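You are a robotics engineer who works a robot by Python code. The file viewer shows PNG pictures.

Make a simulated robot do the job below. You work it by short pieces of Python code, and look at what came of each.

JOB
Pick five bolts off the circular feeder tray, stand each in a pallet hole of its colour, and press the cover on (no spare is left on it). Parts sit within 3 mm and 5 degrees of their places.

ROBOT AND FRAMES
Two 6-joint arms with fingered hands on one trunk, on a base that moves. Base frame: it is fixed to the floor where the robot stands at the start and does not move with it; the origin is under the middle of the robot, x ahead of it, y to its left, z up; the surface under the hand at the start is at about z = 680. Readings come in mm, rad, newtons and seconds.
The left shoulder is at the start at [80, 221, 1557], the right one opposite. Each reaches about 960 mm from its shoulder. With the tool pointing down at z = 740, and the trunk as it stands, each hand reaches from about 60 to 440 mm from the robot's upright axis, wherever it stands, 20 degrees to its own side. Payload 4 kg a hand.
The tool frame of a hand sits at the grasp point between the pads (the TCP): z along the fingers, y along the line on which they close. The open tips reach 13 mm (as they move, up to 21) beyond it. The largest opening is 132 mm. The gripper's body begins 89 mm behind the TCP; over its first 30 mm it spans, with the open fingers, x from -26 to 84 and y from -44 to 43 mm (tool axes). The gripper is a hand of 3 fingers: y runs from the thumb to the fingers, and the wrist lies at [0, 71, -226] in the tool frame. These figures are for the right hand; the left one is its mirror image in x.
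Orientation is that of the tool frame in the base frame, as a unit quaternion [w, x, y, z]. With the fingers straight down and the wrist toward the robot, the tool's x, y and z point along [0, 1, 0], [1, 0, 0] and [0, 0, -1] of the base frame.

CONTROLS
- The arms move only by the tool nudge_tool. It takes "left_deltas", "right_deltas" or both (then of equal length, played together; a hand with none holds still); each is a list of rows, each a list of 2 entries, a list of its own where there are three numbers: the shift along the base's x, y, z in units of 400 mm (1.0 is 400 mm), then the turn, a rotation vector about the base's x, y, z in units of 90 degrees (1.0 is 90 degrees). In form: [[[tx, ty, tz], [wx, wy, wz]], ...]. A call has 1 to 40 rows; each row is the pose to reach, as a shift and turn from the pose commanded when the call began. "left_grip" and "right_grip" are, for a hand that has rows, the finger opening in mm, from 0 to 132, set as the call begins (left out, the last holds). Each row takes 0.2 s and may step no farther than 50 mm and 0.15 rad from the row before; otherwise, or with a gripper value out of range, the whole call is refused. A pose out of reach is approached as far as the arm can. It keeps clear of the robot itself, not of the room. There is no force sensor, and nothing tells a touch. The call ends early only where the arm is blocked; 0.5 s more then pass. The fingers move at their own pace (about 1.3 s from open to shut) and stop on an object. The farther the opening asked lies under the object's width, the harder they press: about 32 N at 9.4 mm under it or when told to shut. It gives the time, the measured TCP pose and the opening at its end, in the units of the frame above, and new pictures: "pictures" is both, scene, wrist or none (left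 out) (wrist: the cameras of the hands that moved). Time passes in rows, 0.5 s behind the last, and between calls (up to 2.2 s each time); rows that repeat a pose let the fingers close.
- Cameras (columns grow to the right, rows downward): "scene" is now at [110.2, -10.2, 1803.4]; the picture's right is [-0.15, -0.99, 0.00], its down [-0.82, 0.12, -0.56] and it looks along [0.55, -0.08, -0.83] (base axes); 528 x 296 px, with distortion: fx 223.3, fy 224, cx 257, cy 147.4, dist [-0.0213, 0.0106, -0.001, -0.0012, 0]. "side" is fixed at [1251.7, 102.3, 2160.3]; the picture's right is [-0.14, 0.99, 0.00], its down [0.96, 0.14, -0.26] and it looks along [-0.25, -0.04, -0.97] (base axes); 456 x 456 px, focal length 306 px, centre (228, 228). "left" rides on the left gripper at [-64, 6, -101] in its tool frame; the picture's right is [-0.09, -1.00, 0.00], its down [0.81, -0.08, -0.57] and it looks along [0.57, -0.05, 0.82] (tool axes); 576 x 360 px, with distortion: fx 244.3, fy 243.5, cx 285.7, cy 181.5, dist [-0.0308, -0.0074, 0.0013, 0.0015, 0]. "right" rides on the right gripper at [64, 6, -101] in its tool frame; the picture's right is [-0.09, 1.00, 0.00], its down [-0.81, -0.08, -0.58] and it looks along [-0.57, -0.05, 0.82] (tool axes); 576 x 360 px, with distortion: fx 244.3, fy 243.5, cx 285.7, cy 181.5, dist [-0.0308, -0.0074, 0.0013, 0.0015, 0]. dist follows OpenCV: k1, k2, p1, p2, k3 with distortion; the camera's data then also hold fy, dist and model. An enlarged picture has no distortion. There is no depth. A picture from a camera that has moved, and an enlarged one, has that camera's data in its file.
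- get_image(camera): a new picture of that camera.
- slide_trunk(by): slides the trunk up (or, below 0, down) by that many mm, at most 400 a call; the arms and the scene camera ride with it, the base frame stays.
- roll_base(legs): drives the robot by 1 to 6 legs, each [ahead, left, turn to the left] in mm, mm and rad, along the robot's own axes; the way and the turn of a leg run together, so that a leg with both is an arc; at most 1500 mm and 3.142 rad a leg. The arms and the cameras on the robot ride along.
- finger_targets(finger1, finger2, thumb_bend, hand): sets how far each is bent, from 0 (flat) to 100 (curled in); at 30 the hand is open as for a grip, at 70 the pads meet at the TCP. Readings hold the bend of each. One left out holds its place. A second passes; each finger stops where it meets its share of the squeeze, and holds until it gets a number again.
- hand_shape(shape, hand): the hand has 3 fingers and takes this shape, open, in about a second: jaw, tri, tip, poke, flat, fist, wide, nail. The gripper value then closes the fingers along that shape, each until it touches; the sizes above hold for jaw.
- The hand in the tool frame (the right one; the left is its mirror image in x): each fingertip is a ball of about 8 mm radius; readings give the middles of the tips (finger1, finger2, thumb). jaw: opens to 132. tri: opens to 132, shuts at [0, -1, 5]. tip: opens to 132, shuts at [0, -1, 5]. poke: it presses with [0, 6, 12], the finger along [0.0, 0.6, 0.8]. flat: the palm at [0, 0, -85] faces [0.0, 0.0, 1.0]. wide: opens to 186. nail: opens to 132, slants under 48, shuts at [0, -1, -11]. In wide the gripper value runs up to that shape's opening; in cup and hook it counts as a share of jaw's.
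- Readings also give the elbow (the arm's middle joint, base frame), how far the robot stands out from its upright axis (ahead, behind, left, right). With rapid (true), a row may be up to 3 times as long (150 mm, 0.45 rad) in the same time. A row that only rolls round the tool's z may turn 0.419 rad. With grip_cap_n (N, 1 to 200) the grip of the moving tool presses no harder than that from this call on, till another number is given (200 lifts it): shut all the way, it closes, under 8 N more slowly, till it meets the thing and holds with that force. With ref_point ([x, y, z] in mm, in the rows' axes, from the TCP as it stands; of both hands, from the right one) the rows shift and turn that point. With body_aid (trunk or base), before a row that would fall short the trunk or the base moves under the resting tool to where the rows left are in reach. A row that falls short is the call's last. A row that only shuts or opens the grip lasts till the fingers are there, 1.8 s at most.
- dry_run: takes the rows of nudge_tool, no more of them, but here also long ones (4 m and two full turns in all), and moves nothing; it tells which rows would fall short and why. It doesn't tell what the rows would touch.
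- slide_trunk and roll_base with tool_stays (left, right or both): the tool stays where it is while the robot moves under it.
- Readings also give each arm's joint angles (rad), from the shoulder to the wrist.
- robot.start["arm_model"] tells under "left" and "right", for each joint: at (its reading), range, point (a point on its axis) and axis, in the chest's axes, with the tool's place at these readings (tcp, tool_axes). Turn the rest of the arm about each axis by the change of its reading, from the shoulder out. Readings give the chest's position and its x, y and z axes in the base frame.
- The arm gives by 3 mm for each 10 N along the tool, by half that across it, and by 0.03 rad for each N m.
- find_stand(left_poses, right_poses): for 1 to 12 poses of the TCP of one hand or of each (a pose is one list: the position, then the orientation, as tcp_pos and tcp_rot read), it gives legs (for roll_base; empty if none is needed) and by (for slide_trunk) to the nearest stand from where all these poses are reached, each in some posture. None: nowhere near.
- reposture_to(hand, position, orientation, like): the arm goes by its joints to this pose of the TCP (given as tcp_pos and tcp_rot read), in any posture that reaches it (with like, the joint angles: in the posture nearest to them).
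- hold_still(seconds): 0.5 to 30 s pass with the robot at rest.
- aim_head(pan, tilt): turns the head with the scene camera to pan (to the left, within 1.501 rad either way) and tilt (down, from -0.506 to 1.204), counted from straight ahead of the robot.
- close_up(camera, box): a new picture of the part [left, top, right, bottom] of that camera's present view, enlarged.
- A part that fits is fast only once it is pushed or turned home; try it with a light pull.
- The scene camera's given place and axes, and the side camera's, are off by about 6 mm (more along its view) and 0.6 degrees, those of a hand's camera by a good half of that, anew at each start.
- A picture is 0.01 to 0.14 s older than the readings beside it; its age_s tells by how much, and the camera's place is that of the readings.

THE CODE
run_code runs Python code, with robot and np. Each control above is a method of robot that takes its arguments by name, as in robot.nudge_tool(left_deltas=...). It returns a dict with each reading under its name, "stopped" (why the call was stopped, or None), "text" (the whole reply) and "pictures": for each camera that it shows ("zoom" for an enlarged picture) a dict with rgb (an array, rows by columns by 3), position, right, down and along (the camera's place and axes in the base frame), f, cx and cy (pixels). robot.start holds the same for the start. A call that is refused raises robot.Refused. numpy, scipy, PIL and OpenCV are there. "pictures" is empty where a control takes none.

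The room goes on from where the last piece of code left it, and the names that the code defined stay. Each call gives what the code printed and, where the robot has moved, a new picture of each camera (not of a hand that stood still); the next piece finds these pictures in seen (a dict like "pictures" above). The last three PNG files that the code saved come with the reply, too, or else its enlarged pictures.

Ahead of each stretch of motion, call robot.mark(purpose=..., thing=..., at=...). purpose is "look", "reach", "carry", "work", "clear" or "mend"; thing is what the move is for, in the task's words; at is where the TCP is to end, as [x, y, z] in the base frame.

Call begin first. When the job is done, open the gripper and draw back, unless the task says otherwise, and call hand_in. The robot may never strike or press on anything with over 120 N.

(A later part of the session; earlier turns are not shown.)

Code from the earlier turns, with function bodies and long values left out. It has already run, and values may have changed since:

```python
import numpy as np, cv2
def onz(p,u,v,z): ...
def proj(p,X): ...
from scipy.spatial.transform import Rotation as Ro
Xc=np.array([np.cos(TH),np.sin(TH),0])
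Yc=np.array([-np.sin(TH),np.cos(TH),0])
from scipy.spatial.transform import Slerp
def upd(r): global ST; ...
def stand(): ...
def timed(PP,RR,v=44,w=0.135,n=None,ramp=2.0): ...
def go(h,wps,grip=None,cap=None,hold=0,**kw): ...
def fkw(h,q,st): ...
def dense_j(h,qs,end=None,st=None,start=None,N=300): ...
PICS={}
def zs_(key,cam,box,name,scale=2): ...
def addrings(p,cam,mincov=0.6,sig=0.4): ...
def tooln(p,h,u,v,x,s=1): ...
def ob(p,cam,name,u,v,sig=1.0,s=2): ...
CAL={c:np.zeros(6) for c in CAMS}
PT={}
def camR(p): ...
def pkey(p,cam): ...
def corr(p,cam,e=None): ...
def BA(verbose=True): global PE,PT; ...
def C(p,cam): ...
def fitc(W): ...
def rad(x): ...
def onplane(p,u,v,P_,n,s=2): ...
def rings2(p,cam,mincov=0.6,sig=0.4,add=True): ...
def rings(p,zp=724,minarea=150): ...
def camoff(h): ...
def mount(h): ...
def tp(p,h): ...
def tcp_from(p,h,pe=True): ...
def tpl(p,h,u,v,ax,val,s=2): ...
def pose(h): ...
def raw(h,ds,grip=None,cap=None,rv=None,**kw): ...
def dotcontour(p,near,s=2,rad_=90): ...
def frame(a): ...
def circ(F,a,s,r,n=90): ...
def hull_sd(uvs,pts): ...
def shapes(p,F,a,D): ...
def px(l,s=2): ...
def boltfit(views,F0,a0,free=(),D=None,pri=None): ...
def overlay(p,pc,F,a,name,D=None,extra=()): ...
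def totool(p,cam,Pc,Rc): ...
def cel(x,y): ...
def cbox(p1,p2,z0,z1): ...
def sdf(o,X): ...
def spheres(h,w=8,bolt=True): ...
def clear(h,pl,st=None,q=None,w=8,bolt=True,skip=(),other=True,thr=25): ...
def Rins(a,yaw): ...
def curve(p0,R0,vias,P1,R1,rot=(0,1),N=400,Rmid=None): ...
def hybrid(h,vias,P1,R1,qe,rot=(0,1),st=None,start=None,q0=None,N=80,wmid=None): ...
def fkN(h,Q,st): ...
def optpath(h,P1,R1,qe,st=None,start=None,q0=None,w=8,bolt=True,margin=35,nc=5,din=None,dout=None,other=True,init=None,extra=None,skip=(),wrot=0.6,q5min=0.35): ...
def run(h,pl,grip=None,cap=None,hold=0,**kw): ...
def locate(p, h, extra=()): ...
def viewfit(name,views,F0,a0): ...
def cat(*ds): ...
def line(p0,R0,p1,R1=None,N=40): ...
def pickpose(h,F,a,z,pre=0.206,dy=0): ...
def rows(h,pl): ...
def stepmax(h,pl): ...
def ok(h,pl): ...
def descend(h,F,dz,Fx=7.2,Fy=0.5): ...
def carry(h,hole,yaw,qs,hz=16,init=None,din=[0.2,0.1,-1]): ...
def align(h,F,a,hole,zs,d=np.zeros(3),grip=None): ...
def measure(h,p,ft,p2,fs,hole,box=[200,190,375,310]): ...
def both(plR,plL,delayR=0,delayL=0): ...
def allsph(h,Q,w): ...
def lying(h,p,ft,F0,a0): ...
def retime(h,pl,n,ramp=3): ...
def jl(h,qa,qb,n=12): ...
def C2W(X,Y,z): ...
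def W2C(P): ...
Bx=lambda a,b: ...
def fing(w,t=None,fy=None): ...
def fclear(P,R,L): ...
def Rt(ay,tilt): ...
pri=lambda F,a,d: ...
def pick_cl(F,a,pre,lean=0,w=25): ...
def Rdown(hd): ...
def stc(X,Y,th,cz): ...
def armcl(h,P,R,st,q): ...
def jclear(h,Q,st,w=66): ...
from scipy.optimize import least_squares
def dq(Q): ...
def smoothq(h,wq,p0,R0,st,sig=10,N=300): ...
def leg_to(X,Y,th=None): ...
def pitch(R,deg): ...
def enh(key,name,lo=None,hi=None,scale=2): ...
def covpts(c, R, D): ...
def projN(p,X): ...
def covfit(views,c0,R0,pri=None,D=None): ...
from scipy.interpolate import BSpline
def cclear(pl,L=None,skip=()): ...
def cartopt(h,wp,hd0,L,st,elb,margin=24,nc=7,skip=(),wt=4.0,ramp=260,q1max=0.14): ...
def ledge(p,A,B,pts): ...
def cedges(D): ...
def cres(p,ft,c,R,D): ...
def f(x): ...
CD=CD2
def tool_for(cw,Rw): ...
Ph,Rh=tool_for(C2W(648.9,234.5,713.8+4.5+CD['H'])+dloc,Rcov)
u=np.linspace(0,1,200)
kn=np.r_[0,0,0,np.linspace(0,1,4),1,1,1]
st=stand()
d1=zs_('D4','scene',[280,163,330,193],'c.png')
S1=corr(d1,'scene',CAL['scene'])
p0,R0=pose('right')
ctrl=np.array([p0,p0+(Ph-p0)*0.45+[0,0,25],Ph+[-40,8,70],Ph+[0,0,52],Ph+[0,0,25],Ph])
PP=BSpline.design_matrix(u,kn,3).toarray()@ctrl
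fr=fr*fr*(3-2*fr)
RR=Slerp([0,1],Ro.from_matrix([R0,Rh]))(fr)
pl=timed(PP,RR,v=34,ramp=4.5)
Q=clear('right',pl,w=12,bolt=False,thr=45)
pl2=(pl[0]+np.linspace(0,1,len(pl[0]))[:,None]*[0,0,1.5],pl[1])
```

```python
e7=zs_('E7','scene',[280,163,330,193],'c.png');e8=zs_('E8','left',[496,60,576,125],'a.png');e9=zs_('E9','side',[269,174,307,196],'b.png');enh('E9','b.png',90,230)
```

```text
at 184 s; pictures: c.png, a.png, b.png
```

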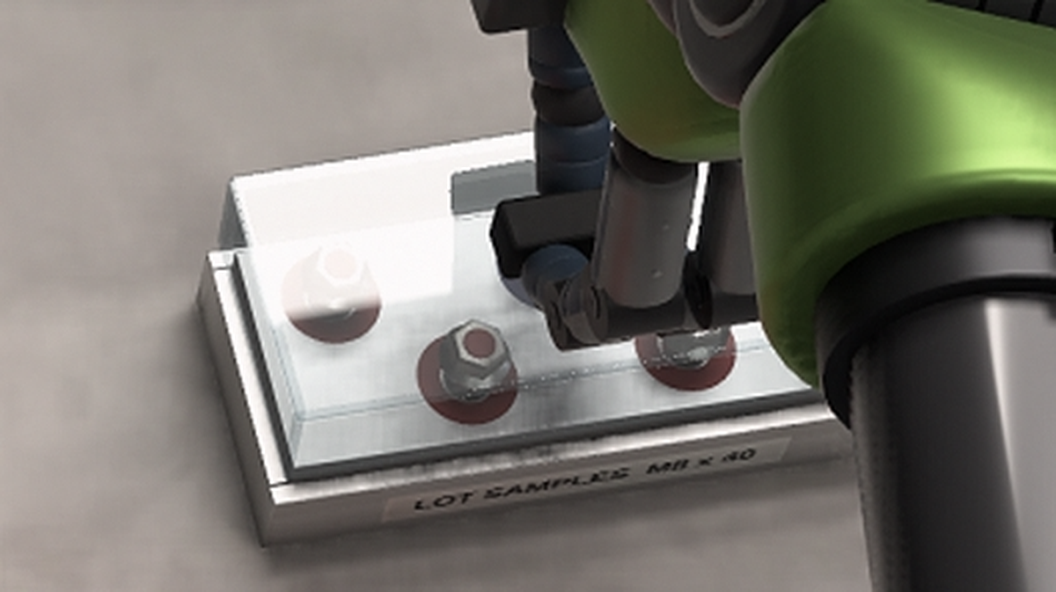

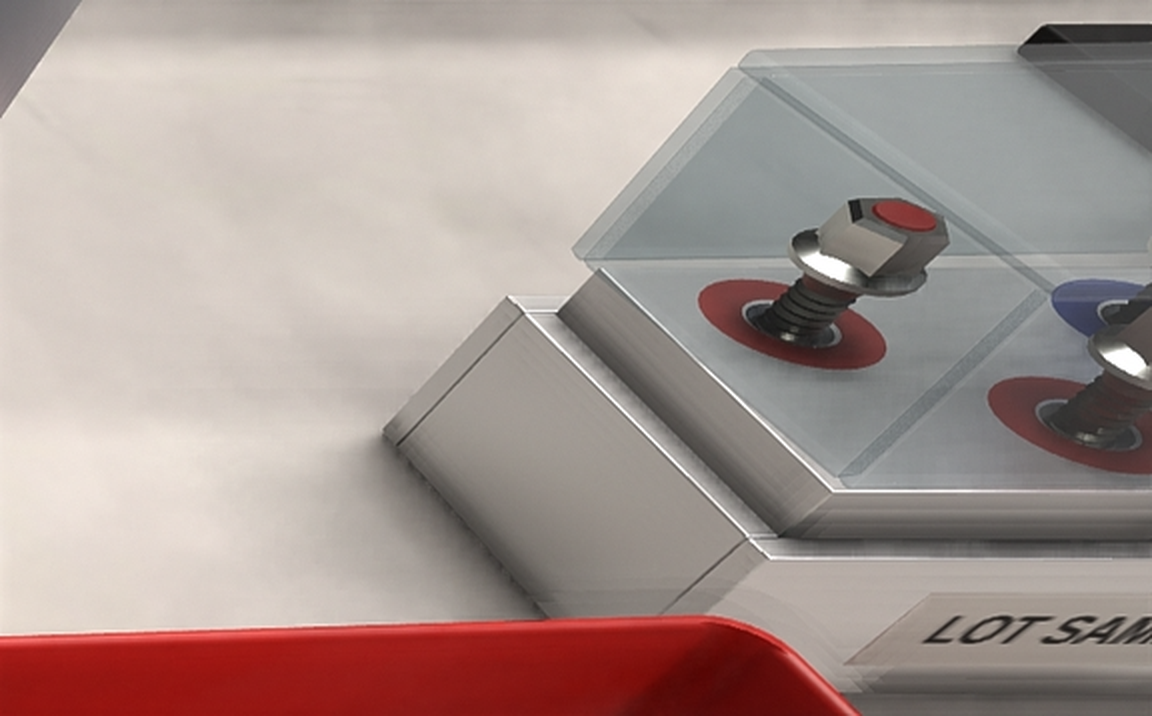

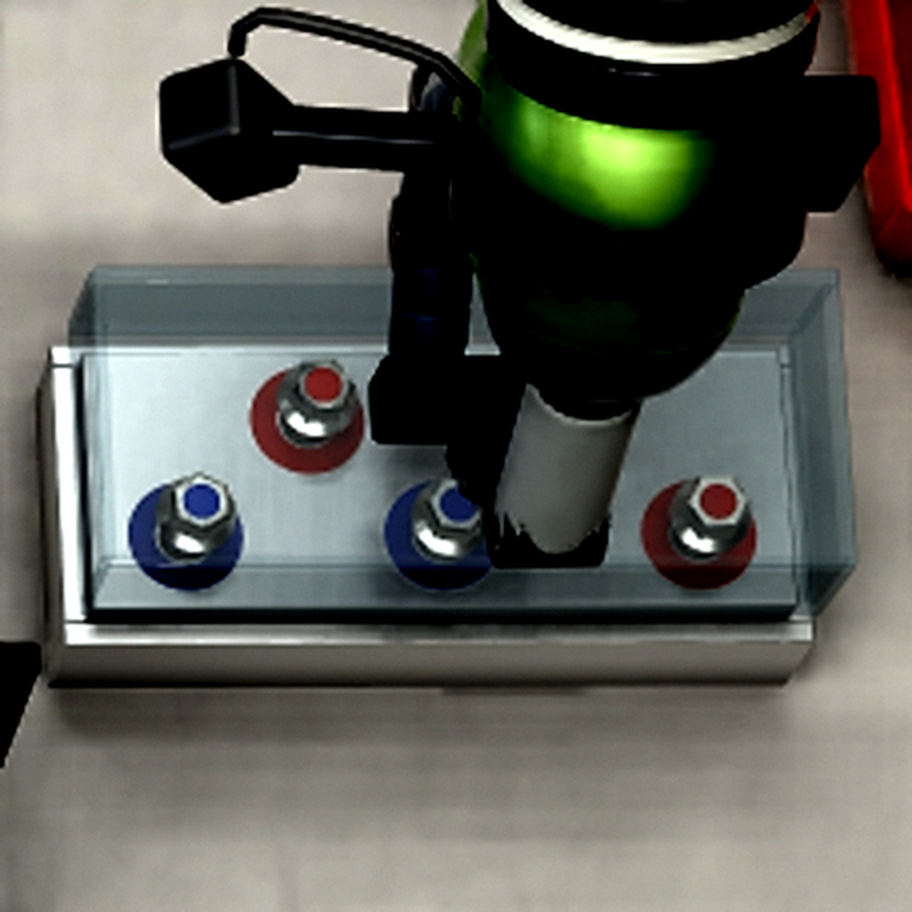

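```python
RP=np.c_[Xc,Yc,[0,0,1.]];OP=C2W(648.95,234.55,714.0)
def pedges(B):
    w,l,lw,ll,hz=B['w']/2,B['l']/2,B['lw']/2,B['ll']/2,B['hz'];E={}
    for sx,nx in((-1,'m'),(1,'p')):
        E['b_x'+nx]=([sx*w,-30,0],[sx*w,30,0]);E['b_y'+nx]=([-20,sx*l,0],[20,sx*l,0]);E['l_x'+nx]=([sx*lw,-30,-hz],[sx*lw,30,-hz]);E['l_y'+nx]=([-20,sx*ll,-hz],[20,sx*ll,-hz])
    return {k:np.array(v,float)@RP.T+OP for k,v in E.items()}
HOL=dict(H1=(13,-54),H2=(-13,-27),H3=(13,0),H4=(-13,27),H5=(13,54))
def ringres(p,k,pts,rr):
    c=RP@[*HOL[k],0.15]+OP;o=[]
    for uv in px(pts):
        X=onz(p,*uv,c[2]);o.append((np.linalg.norm(X-c)-rr)*p['f']/np.linalg.norm(X-p['position']))
    return np.array(o)
def camadj(p,e):
    q=dict(p);G=Ro.from_rotvec(e[3:]/100).as_matrix();q['position']=OP+G@(p['position']-OP)+e[:3]
    for k in('right','down','along'):q[k]=G@p[k]
    return q
def joint(obs,c0,verbose=True,fix=None):
    cams=sorted({PICS[k]['cam'] for k in obs});base={k:corr(PICS[k],PICS[k]['cam'],CAL[PICS[k]['cam']]) for k in obs}
    dk=['W','L','H','t','tt'];bk=['w','l','lw','ll','hz','rr'];B0=dict(w=57.1,l=147.1,lw=67.1,ll=157.1,hz=8,rr=11.9);B0.update(fix or {})
    def un(x):
        D=dict(CD);D.update(zip(dk,x[6:11]));B=dict(zip(bk,x[11:17]));return OP+RP@x[:3],RP@Ro.from_rotvec(x[3:6]/100).as_matrix(),D,B
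    def f(x,det=False):
        c,R,D,B=un(x);PE_=pedges(B);o=[];lab=[]
        for k,ft in obs.items():
            i=cams.index(PICS[k]['cam']);p=camadj(base[k],x[17+6*i:23+6*i])
            for nm,pts in ft.items():
                if nm in PE_:v=ledge(p,*PE_[nm],pts)
                elif nm in HOL:v=ringres(p,nm,pts,B['rr'])*min(1,np.sqrt(5/len(pts)))
                elif nm[0]=='c' and nm[1:] in HOL:v=proj(p,RP@[*HOL[nm[1:]],0.15]+OP)-px(pts)[0]
                else:v=cres(p,{nm:pts},c,R,D)
                o.append(v);lab.append((k,nm))
        if det:
            for a,b in zip(lab,o):
                if np.abs(b).max()>1.0:print(a,b.round(1))
        o+=[(x[6:11]-[CD[k] for k in dk])/np.array([.7,1,.6,.4,.5])*.6,(x[11:17]-[B0[k] for k in bk])/np.array([.5,.5,.5,.5,.4,.15])*.6]
        for i in range(len(cams)):o.append(x[17+6*i:23+6*i]/np.array([3,3,3,.4,.4,.4])*.6)
        return np.concatenate(o)
    x0=np.r_[c0,0,0,0,[CD[k] for k in dk],[B0[k] for k in bk],np.zeros(6*len(cams))]
    s=least_squares(f,x0,jac=lambda x:np.array([(f(x+0.03*e)-f(x-0.03*e))/0.06 for e in np.eye(len(x))]).T,max_nfev=25,loss='soft_l1',f_scale=0.8)
    sd=np.sqrt(np.diag(np.linalg.inv(s.jac.T@s.jac)))*0.6;c,R,D,B=un(s.x)
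    rim=RP.T@(c+R@[0,0,-D['H']]-OP)
    if verbose:
        f(s.x,True);print('rim centre',rim,'rot deg',np.degrees(s.x[3:6]/100),'sd',sd[:3],np.degrees(sd[3:6]/100));print({k:round(float(D[k]),2) for k in dk},{k:round(float(v),2) for k,v in B.items()},'rms',np.sqrt((s.fun**2).mean()).round(2));print(dict(zip(cams,s.x[17:].reshape(-1,6).round(2))))
    return rim,s.x[3:6]/100,D,B,s
obs=dict(
E4=dict(top_xp=[(72,2),(252,713)],ib_xp=[(388,2),(535,713)],b_xp=[(414,2),(553,713)],l_xp=[(348,2),(493,713)],H1=[(710,172),(800,144),(900,162),(1000,230),(1065,350),(1082,450),(1060,570),(980,680)]),
E5=dict(b_xm=[(572,2),(553,713)],ib_xm=[(624,2),(598,713)],l_xm=[(645,2),(617,713)],top_xm=[(843,2),(793,713)]),
E6=dict(b_yp=[(195,250),(600,224),(930,202)],b_xp=[(147,55),(185,245)],b_xm=[(943,185)],ib_yp=[(190,276),(600,258),(960,243)],top_yp=[(105,634),(600,617),(1050,602)],top_xp=[(1,238),(92,625)],top_xm=[(1085,330),(1067,585)],l_xp=[(109,90),(140,228)],l_yp=[(160,233)]),
E1=dict(H2=[(587,470),(600,410),(640,368),(700,353),(760,375),(795,420),(802,465),(790,520),(610,540)],H3=[(399,700),(420,650),(490,618),(550,636)],b_xp=[(367,712)],b_xm=[(828,690)],top_xp=[(247,712)],top_xm=[(922,712)]),
E8=dict(b_xm=[(840,491),(1140,491)],b_yp=[(603,271),(830,488)],l_xm=[(775,558),(1140,558)],l_yp=[(512,298),(765,555)],top_xp=[(755,50),(1015,45)],body=[(580,240),(655,155),(730,72)],bot_yp=[(578,257)],cH5=[(792,324)]),
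E9=dict(top_xm=[(100,266),(380,267),(830,270)],top_yp=[(840,280),(857,555)],top_xp=[(125,565),(380,566),(840,566)],body=[(82,296),(836,592),(70,335)],cH1=[(186,536)],cH2=[(307,419)],cH5=[(698,534)],l_xp=[(70,642),(805,639)],l_ym=[(51,355),(65,635)],b_xp=[(100,607),(785,604)]),
E7=dict(top_xp=[(240,176),(520,132)],body=[(225,207)],cH4=[(467,375)],l_xm=[(280,502),(820,417)],l_yp=[(210,260),(272,495)],top_xm=[(310,416),(700,358)]))
rim,rv,D_,B_,sj=joint(obs,[0,0,35.5])
```

```text
('E4', 'top_xp') [-0.6  1.5]
('E4', 'H1') [-1.8 -0.9 -0.5  1.1  0.4  0.4 -0.2 -0.4]
('E6', 'b_xm') [-1.]
('E6', 'top_xp') [-4.3  0.2]
('E6', 'l_xp') [1.6 0.4]
('E1', 'H2') [-0.1  1.1  1.   0.3 -0.1  0.3  0.1  1.  -0.2]
('E1', 'b_xp') [1.1]
('E1', 'top_xp') [1.8]
('E8', 'body') [0.  0.2 1.1]
('E9', 'top_xm') [-0.1  0.1  1.2]
('E7', 'cH4') [0.2 1.2]
('E7', 'top_xm') [ 0.3 -2. ]
rim centre [-0.55  0.29  3.75] rot deg [-0.91  2.23  0.05] sd [0.1  0.15 0.17] [0.12 0.15 0.04]
{'W': 64.85, 'L': 154.63, 'H': 31.33, 't': 2.83, 'tt': 2.35} {'w': 57.62, 'l': 147.49, 'lw': 67.24, 'll': 157.55, 'hz': 8.02, 'rr': 12.16} rms 0.67
{'left': array([ 1.96,  0.83, -0.47,  0.29,  0.11,  0.01]), 'right': array([ 0.71,  1.02,  1.32, -0.2 ,  0.15,  0.18]), 'scene': array([ 0.28,  0.35,  3.04, -0.05,  0.32,  0.09]), 'side': array([-0.16, -0.03, -0.02,  0.32, -0.77,  0.1 ])}
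at 184 s; pictures: none, as the robot has not moved
```

```python
CD.update({k:D_[k] for k in['W','L','H','t','tt']});BF=dict(B_)
def covmove(rim,rv,steps,**kw):
    P_,R_=pose('right');rw=OP+RP@rim;ds=[];rs=[]
    for z,fr in steps:
        w=-RP@rv*fr;t=OP+RP@np.r_[rim[:2]*(1-fr),z];ds.append(t+Ro.from_rotvec(w).apply(P_-rw)-P_);rs.append(w)
    return raw('right',ds,rv=rs,**kw)
r=covmove(rim,rv*[0.9,0.85,1],[(3.4,.4),(2.4,.85),(1.7,1)])
def shots(n):
    zs_(n+'a','right',[182,0,382,125],'a.png');enh(n+'a','a.png',70,215)
    zs_(n+'b','right',[240,190,344,255],'b.png');enh(n+'b','b.png',90,200)
    zs_(n+'c','left',[516,60,576,115],'c.png')
shots('F')
```

```text
stopped None t 185.1
right [608.8, 323.7, 763.5] [-0.012, 0.76, -0.65, -0.005] w 9.7 [[11.7, 12.4, 3.5], [-12.3, 12.5, 5.6], [0.3, -13.2, 4.0]] [68.0, 67.0, 68.0] q [0.251, 0.087, 0.0, 1.349, 0.274, -0.766, 2.751]
base [27.2, 561.7, 0.142] chest [26.5, 560.5, 1442.3]
camtcp [609.17 324.74 763.12]
at 185 s; pictures: scene, side, a.png, b.png, c.png
```

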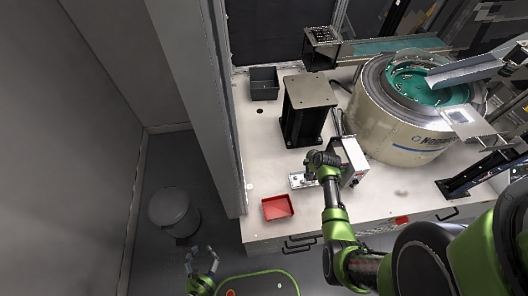

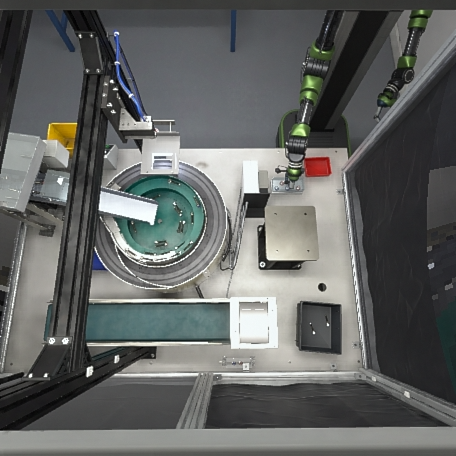

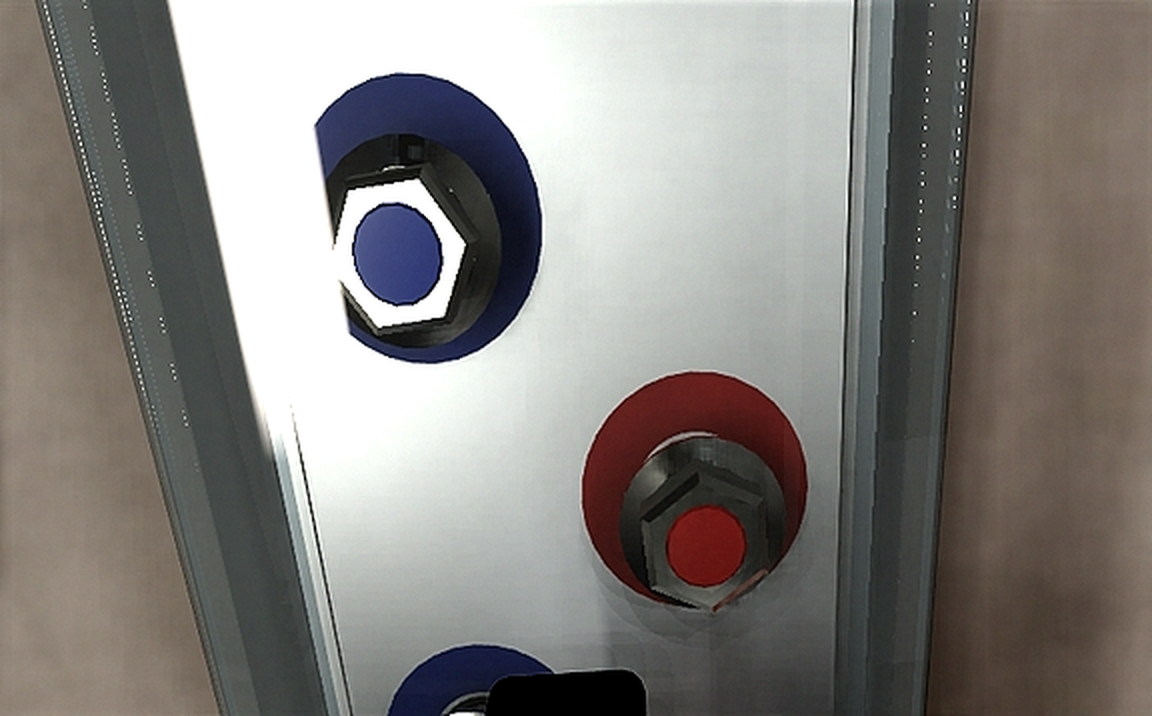

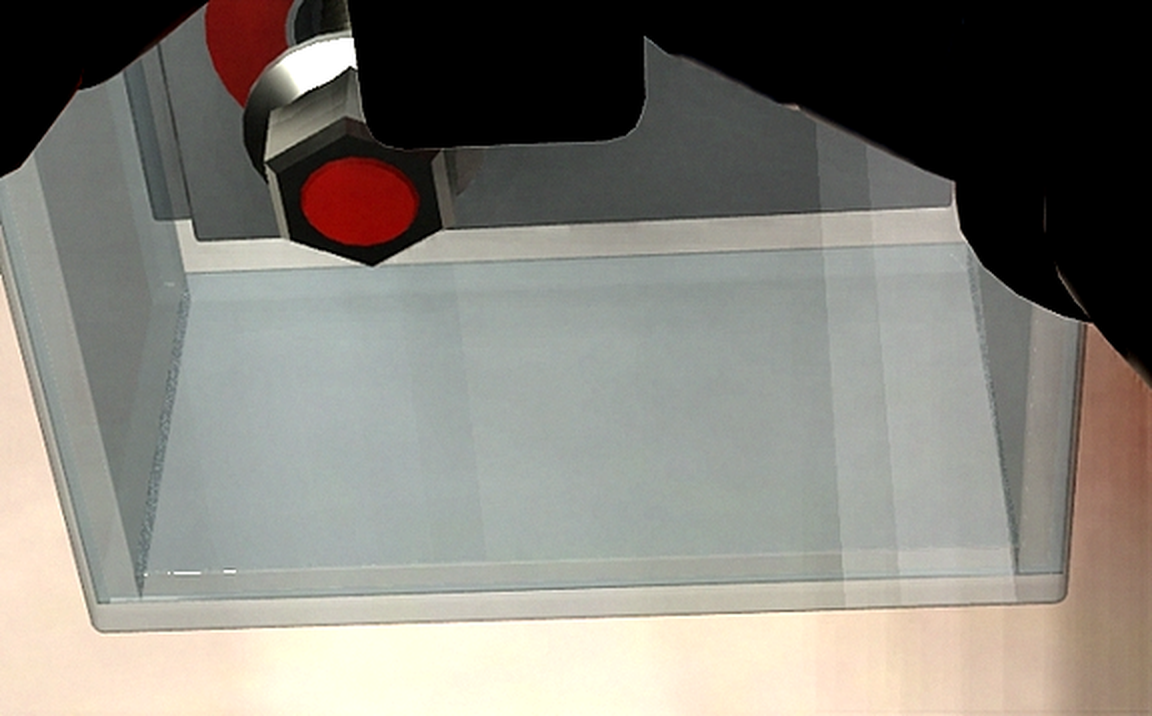

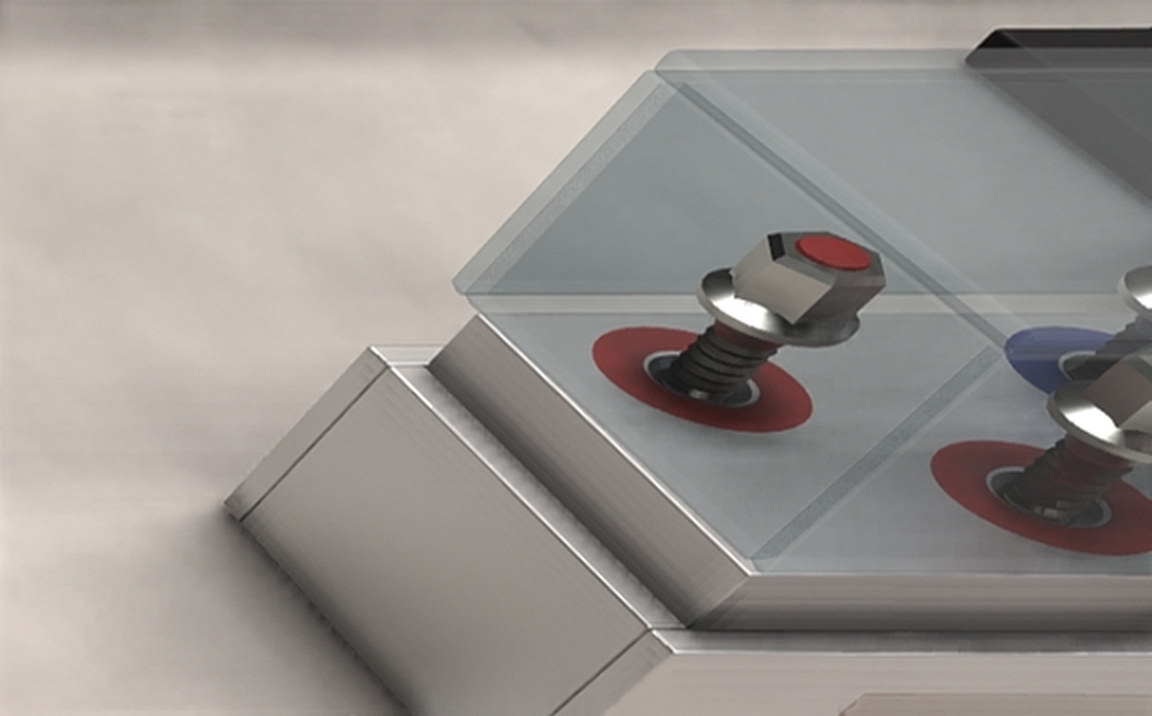

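```python
zs_('Fd','side',[269,166,307,204],'a.png');enh('Fd','a.png',90,230)
zs_('Fe','side',[270,176,282,196],'b.png');enh('Fe','b.png',90,230)
zs_('Ff','side',[292,176,308,196],'c.png');enh('Ff','c.png',90,230)
```

```text
at 185 s; pictures: a.png, b.png, c.png
```

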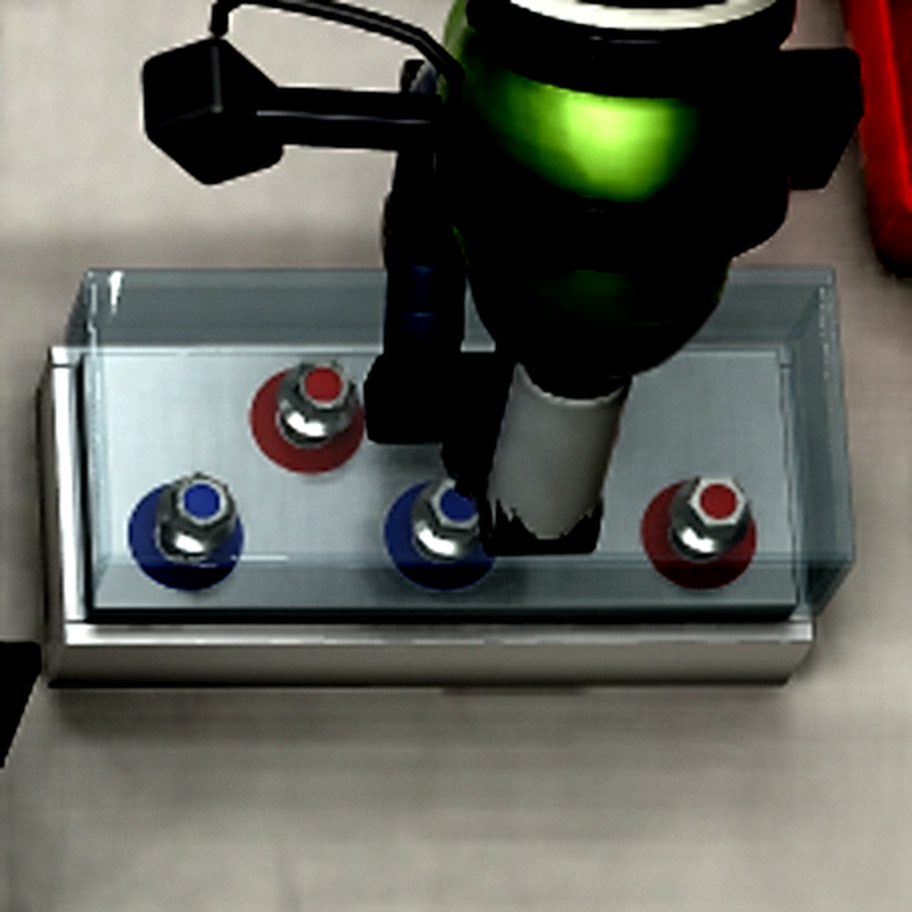

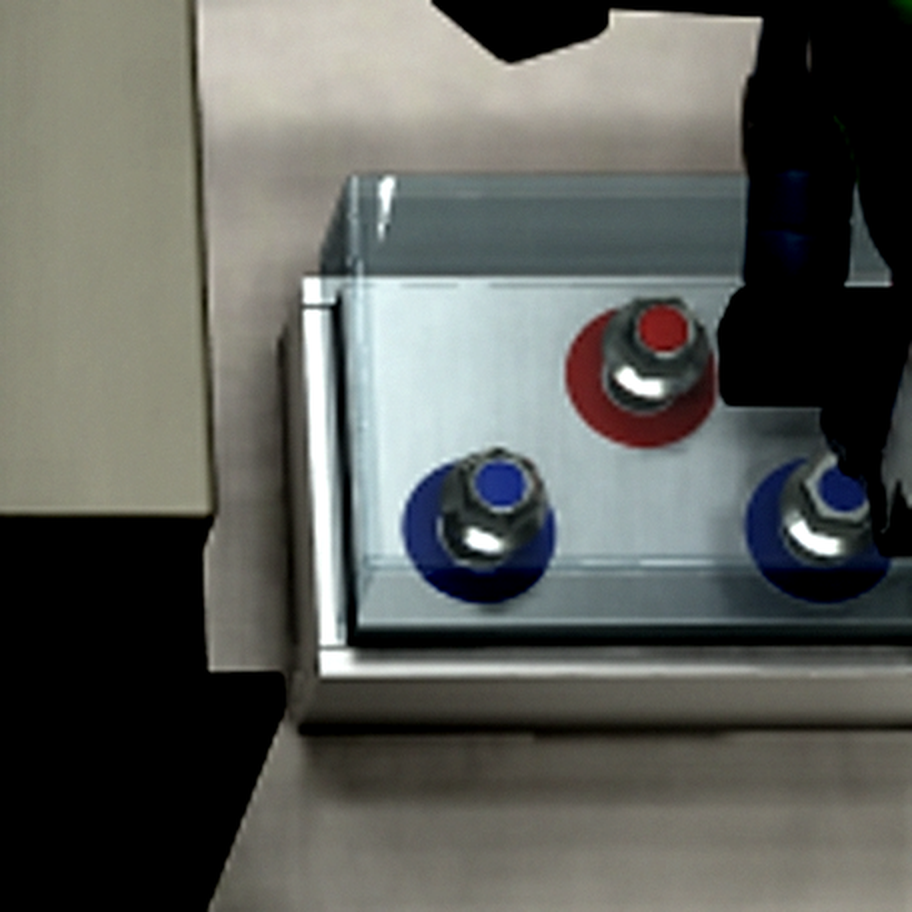

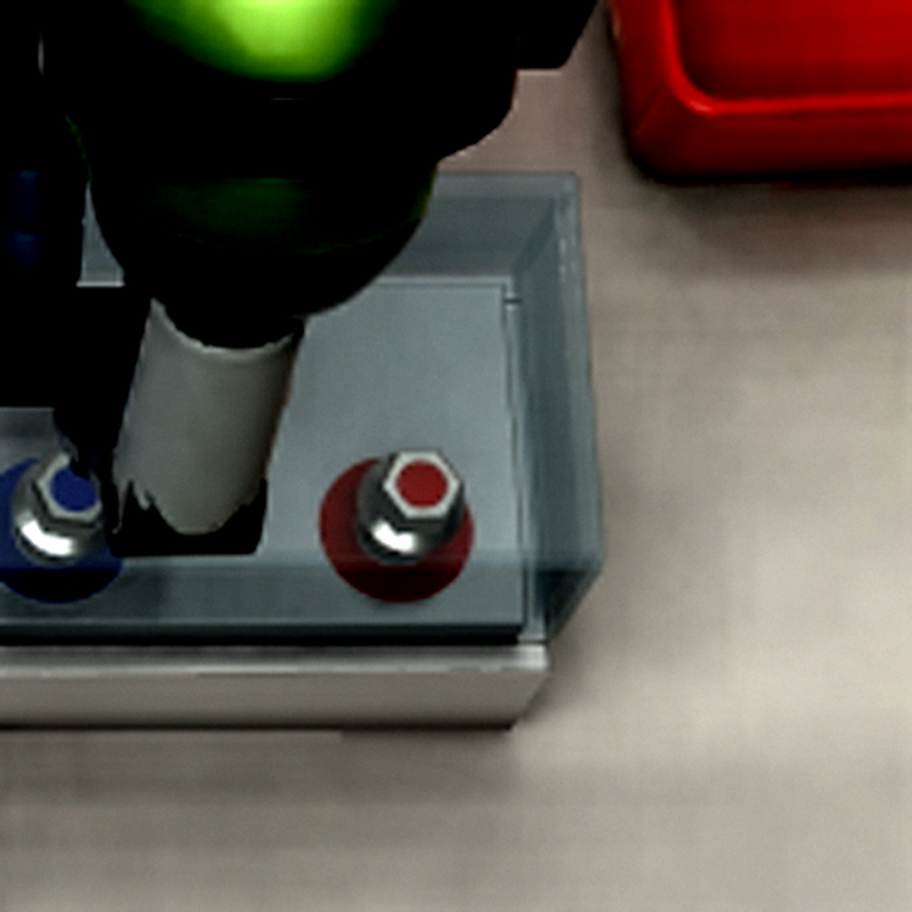

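```python
obs=dict(
Fa=dict(top_xp=[(36,2),(130,372),(218,713)],top_xm=[(980,2),(956,300),(927,713)],b_xp=[(294,420),(351,713)],ib_xp=[(283,450),(339,713)],b_xm=[(857,2),(835,690)],ib_xm=[(872,2),(847,713)],l_xm=[(894,2),(868,700)],l_xp=[(270,450),(324,713)],
  H1=[(320,120),(405,73),(470,92),(520,150),(542,230),(525,305),(430,364),(355,337)],H2=[(582,490),(598,425),(640,385),(700,372),(765,397),(800,445),(807,485),(797,535),(605,565)],H3=[(388,712),(415,672),(480,644),(545,663)]),
Fb=dict(b_yp=[(205,241),(600,223),(940,206)],b_xp=[(159,45),(196,235)],b_xm=[(953,190)],ib_yp=[(190,273),(600,256),(960,242)],ib_xp=[(178,230),(186,270)],top_yp=[(105,632),(600,616),(1050,602)],top_xp=[(92,622)],top_xm=[(1085,330),(1067,585)],l_xp=[(124,75),(152,213)],l_yp=[(170,220)]),
Fc=dict(b_xm=[(760,574),(1140,574)],b_yp=[(483,316),(748,570)],l_xm=[(680,653),(1140,653)],l_yp=[(374,349),(668,647)],top_xp=[(675,50),(960,48)],body=[(460,276),(550,178),(645,75)],bot_yp=[(458,292)],cH5=[(702,378)],ib_xp=[(490,294),(680,294)]),
Fd=dict(top_xm=[(95,268),(380,268),(825,268)],top_yp=[(837,280),(855,550)],top_xp=[(125,566),(380,565),(840,563)],body=[(77,298),(835,590),(67,335)],cH1=[(186,536)],cH2=[(307,419)],cH5=[(698,534)],l_xp=[(70,642),(805,639)],l_ym=[(51,355),(65,635)],b_xp=[(100,607),(785,604)]))
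rim,rv,D_,B_,sj=joint(obs,[0,0,33.5],fix=BF)
```

```text
('Fa', 'top_xm') [-1.   0.1 -0.5]
('Fa', 'ib_xp') [ 1.1 -0. ]
('Fa', 'l_xm') [ 1.6 -0.8]
('Fa', 'l_xp') [0.5 1. ]
('Fa', 'H2') [-0.1  1.2  0.9 -0.2 -0.7 -0.2 -0.1  0.1  0.2]
('Fc', 'bot_yp') [-1.3]
rim centre [-0.11 -0.1   2.89] rot deg [-0.14  0.77 -0.  ] sd [0.12 0.15 0.2 ] [0.15 0.18 0.05]
{'W': 64.89, 'L': 154.89, 'H': 31.65, 't': 2.73, 'tt': 2.35} {'w': 57.63, 'l': 147.58, 'lw': 67.77, 'll': 157.76, 'hz': 8.13, 'rr': 12.17} rms 0.51
{'left': array([ 0.51,  2.09,  0.32,  0.3 ,  0.05, -0.01]), 'right': array([ 0.22, -0.38,  1.67, -0.28,  0.42,  0.01]), 'side': array([ 0.06, -0.1 ,  0.2 ,  0.3 , -1.26,  0.1 ])}
at 185 s; pictures: none, as the robot has not moved
```

```python
r=covmove(rim,rv*[0.5,0.5,1],[(2,.6),(0,1),(-2.5,1),(-5,1)])
shots('G')
```

```text
stopped None t 186.3
right [608.4, 324.8, 755.7] [-0.018, 0.76, -0.65, -0.003] w 9.7 [[11.7, 12.4, 3.5], [-12.3, 12.5, 5.6], [0.3, -13.2, 4.0]] [68.0, 67.0, 68.0] q [0.257, 0.086, 0.0, 1.323, 0.3, -0.733, 2.728]
base [27.3, 561.7, 0.142] chest [26.7, 560.5, 1442.3]
camtcp [608.04 324.65 754.38]
at 186 s; pictures: scene, right, side, a.png, b.png, c.png
```

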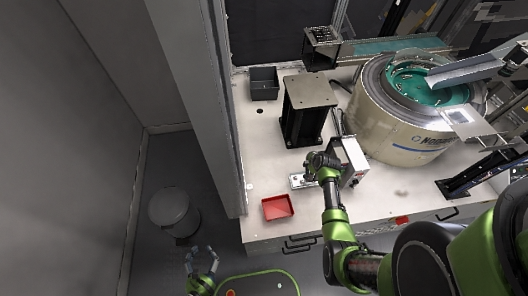

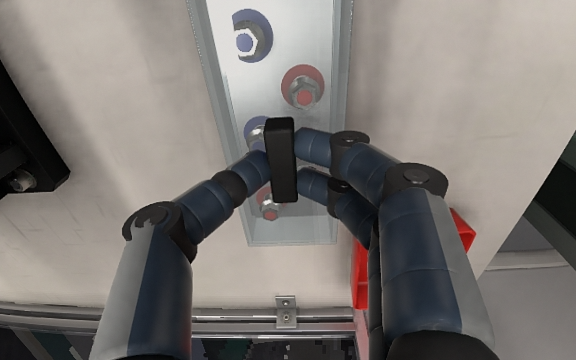

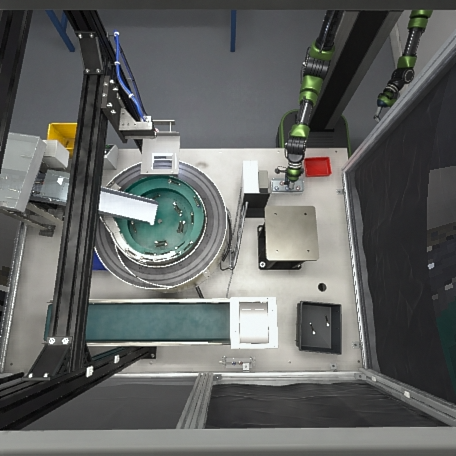

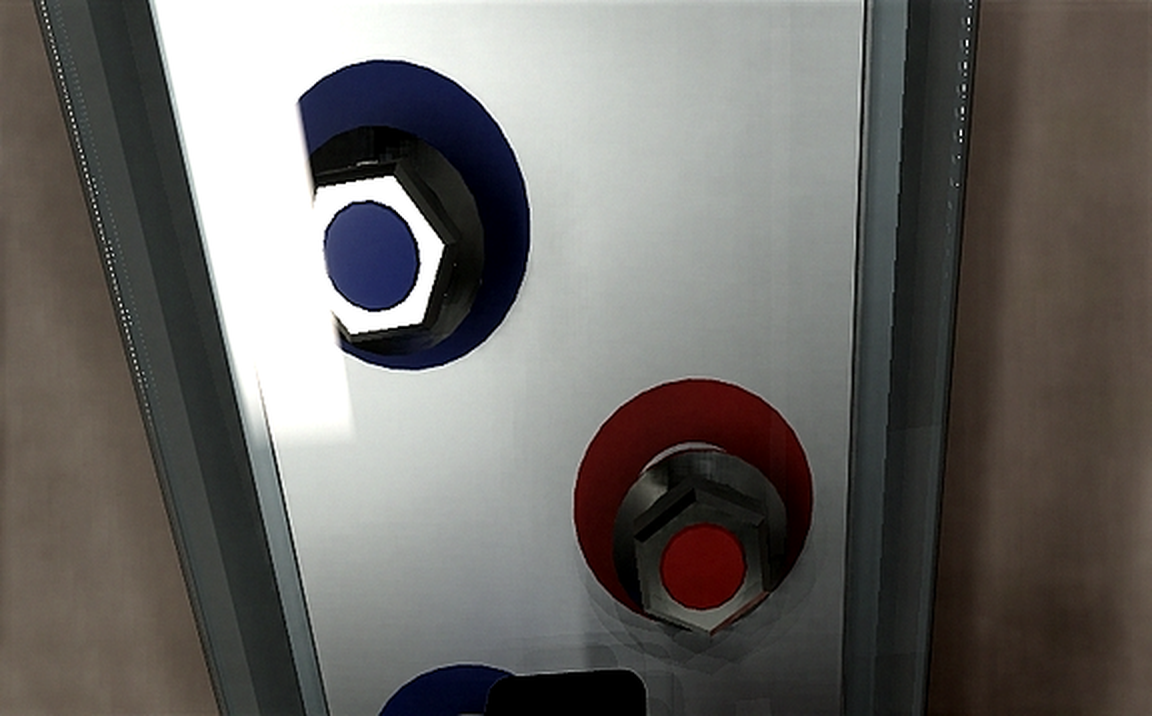

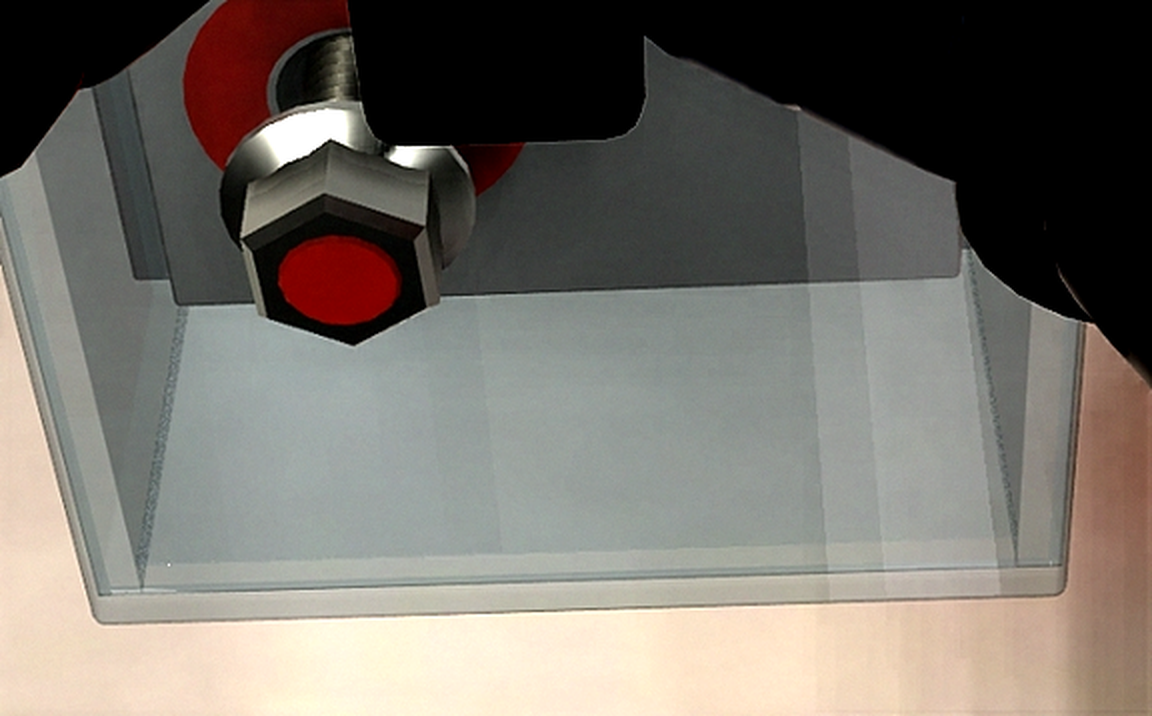

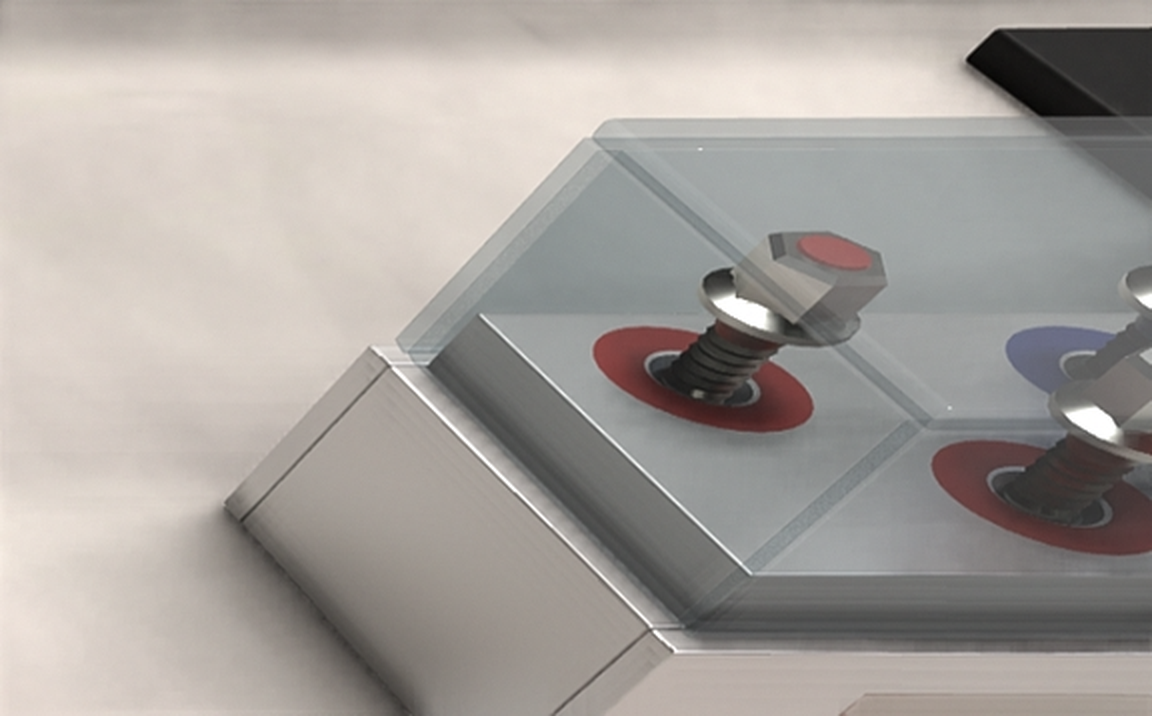

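```python
z0=pose('right')[0][2]
robot.mark(purpose='work',thing='cover: press it home',at=(pose('right')[0]-[0,0,3]).round(1).tolist())
r=raw('right',[[0,0,-z] for z in(2,5,8,11,13,13,13)])
z1=pose('right')[0][2];print('moved',z0-z1,'force about',(13-(z0-z1))/0.3)
shots('H')
```

```text
stopped None t 187.8
right [610.0, 326.4, 752.5] [-0.019, 0.76, -0.65, 0.0] w 12.3 [[11.6, 13.8, 5.0], [-12.4, 14.0, 4.0], [0.1, -11.5, 2.7]] [67.0, 67.0, 67.0] q [0.255, 0.096, 0.0, 1.297, 0.305, -0.712, 2.719]
base [27.2, 561.7, 0.142] chest [22.2, 561.2, 1441.9]
camtcp [608.84 324.85 752.5 ]
moved 1.8855962617537898 force about 37.0480124608207
at 188 s; pictures: scene, side, a.png, b.png, c.png
```

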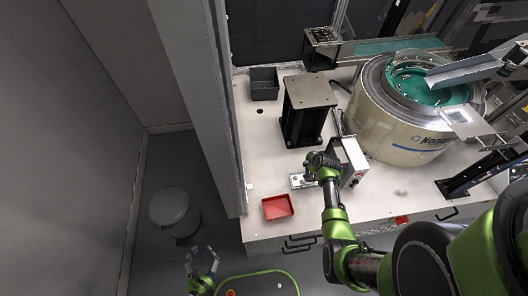

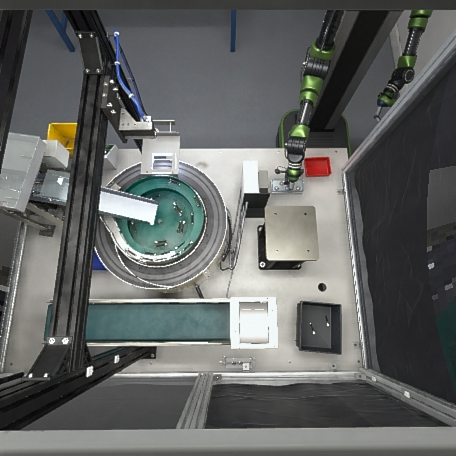

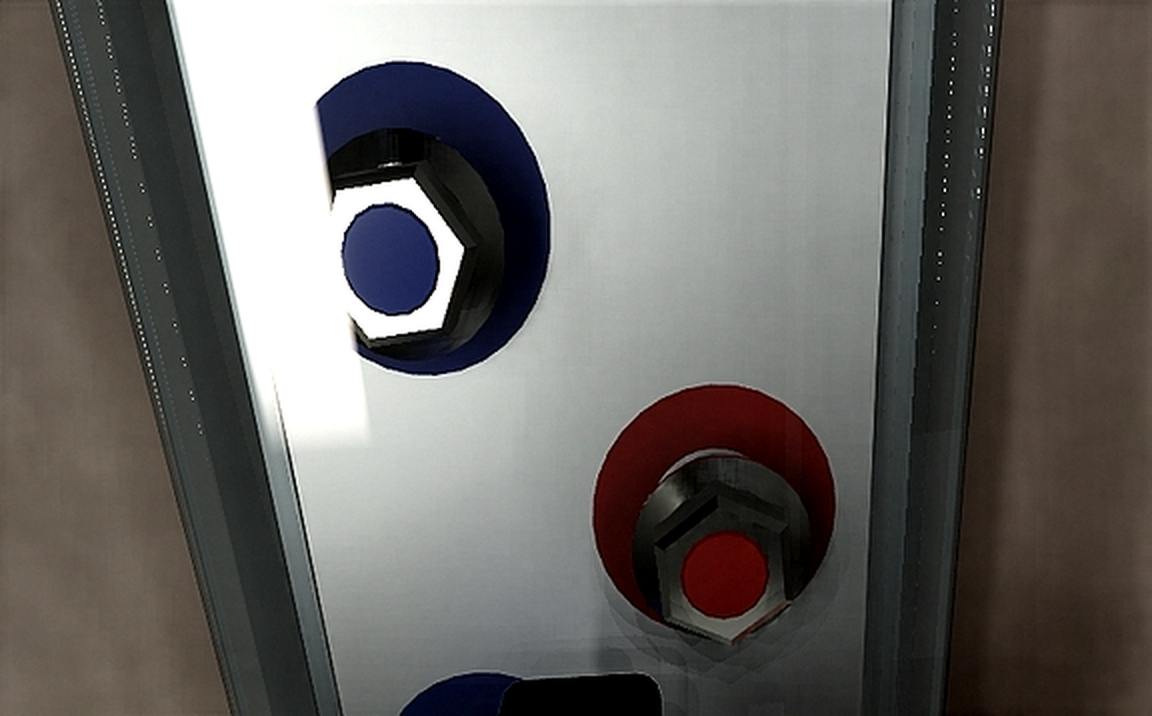

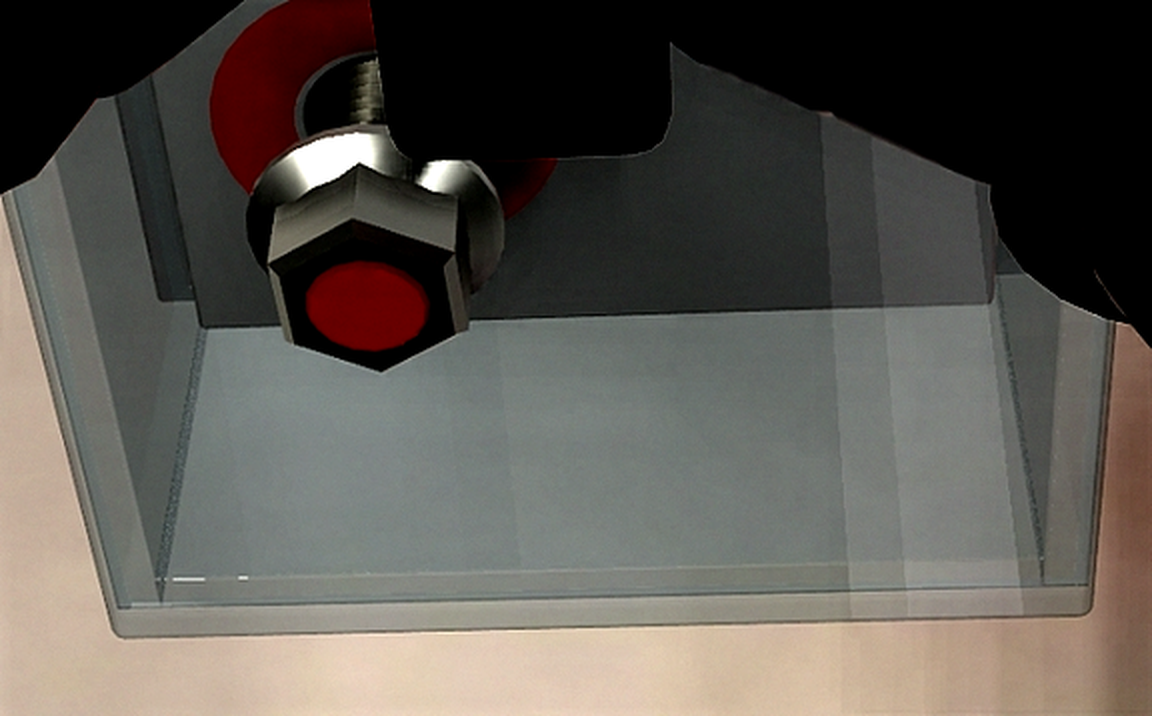

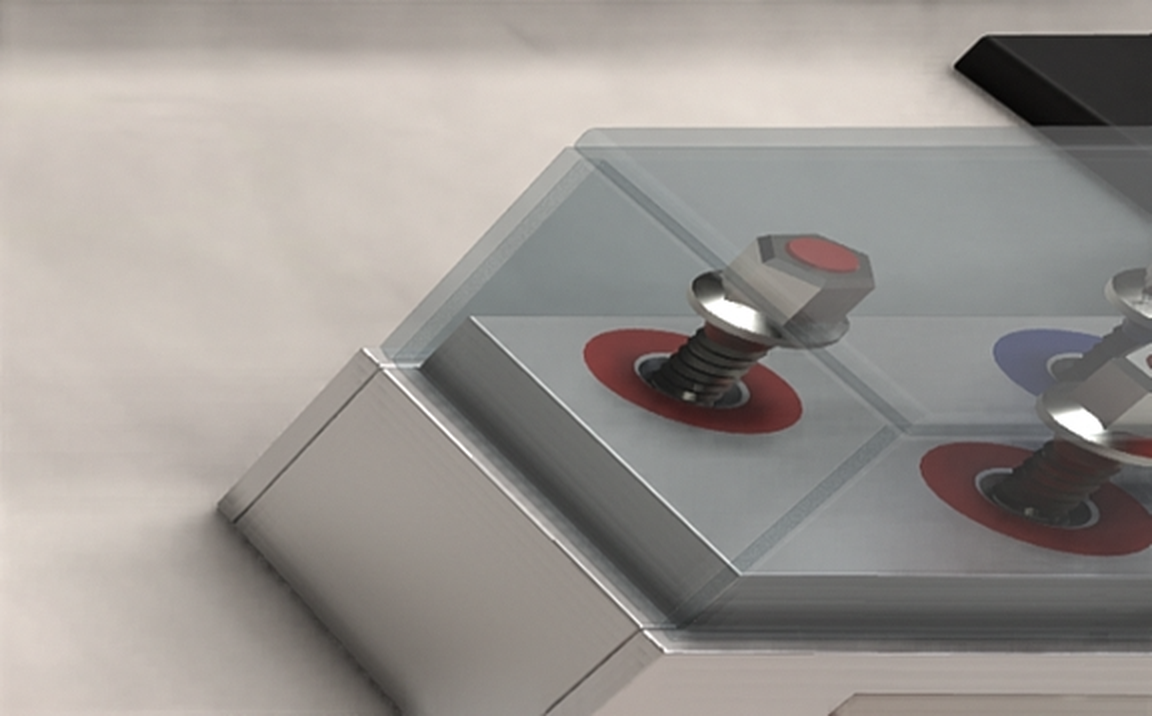

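```python
robot.mark(purpose='work',thing='cover: light pull to try that it holds',at=(pose('right')[0]+[0,0,2]).round(1).tolist())
r=raw('right',[[0,0,z] for z in(4,8,11,13,14.3,14.3)])
print('tcp z now',pose('right')[0][2],'pressed',z1,'before',z0)
shots('I')
```

```text
stopped None t 189.1
right [609.8, 326.5, 754.6] [-0.017, 0.76, -0.65, -0.005] w 11.5 [[11.6, 13.8, 5.0], [-12.2, 12.9, 4.9], [0.1, -11.5, 2.7]] [67.0, 67.0, 67.0] q [0.255, 0.087, 0.0, 1.321, 0.298, -0.735, 2.73]
base [27.3, 561.7, 0.142] chest [27.6, 560.1, 1441.8]
camtcp [607.87 325.16 753.5 ]
tcp z now 753.4960470216965 pressed 752.4955112603477 before 754.3811075221015
at 189 s; pictures: scene, side, a.png, b.png, c.png
```

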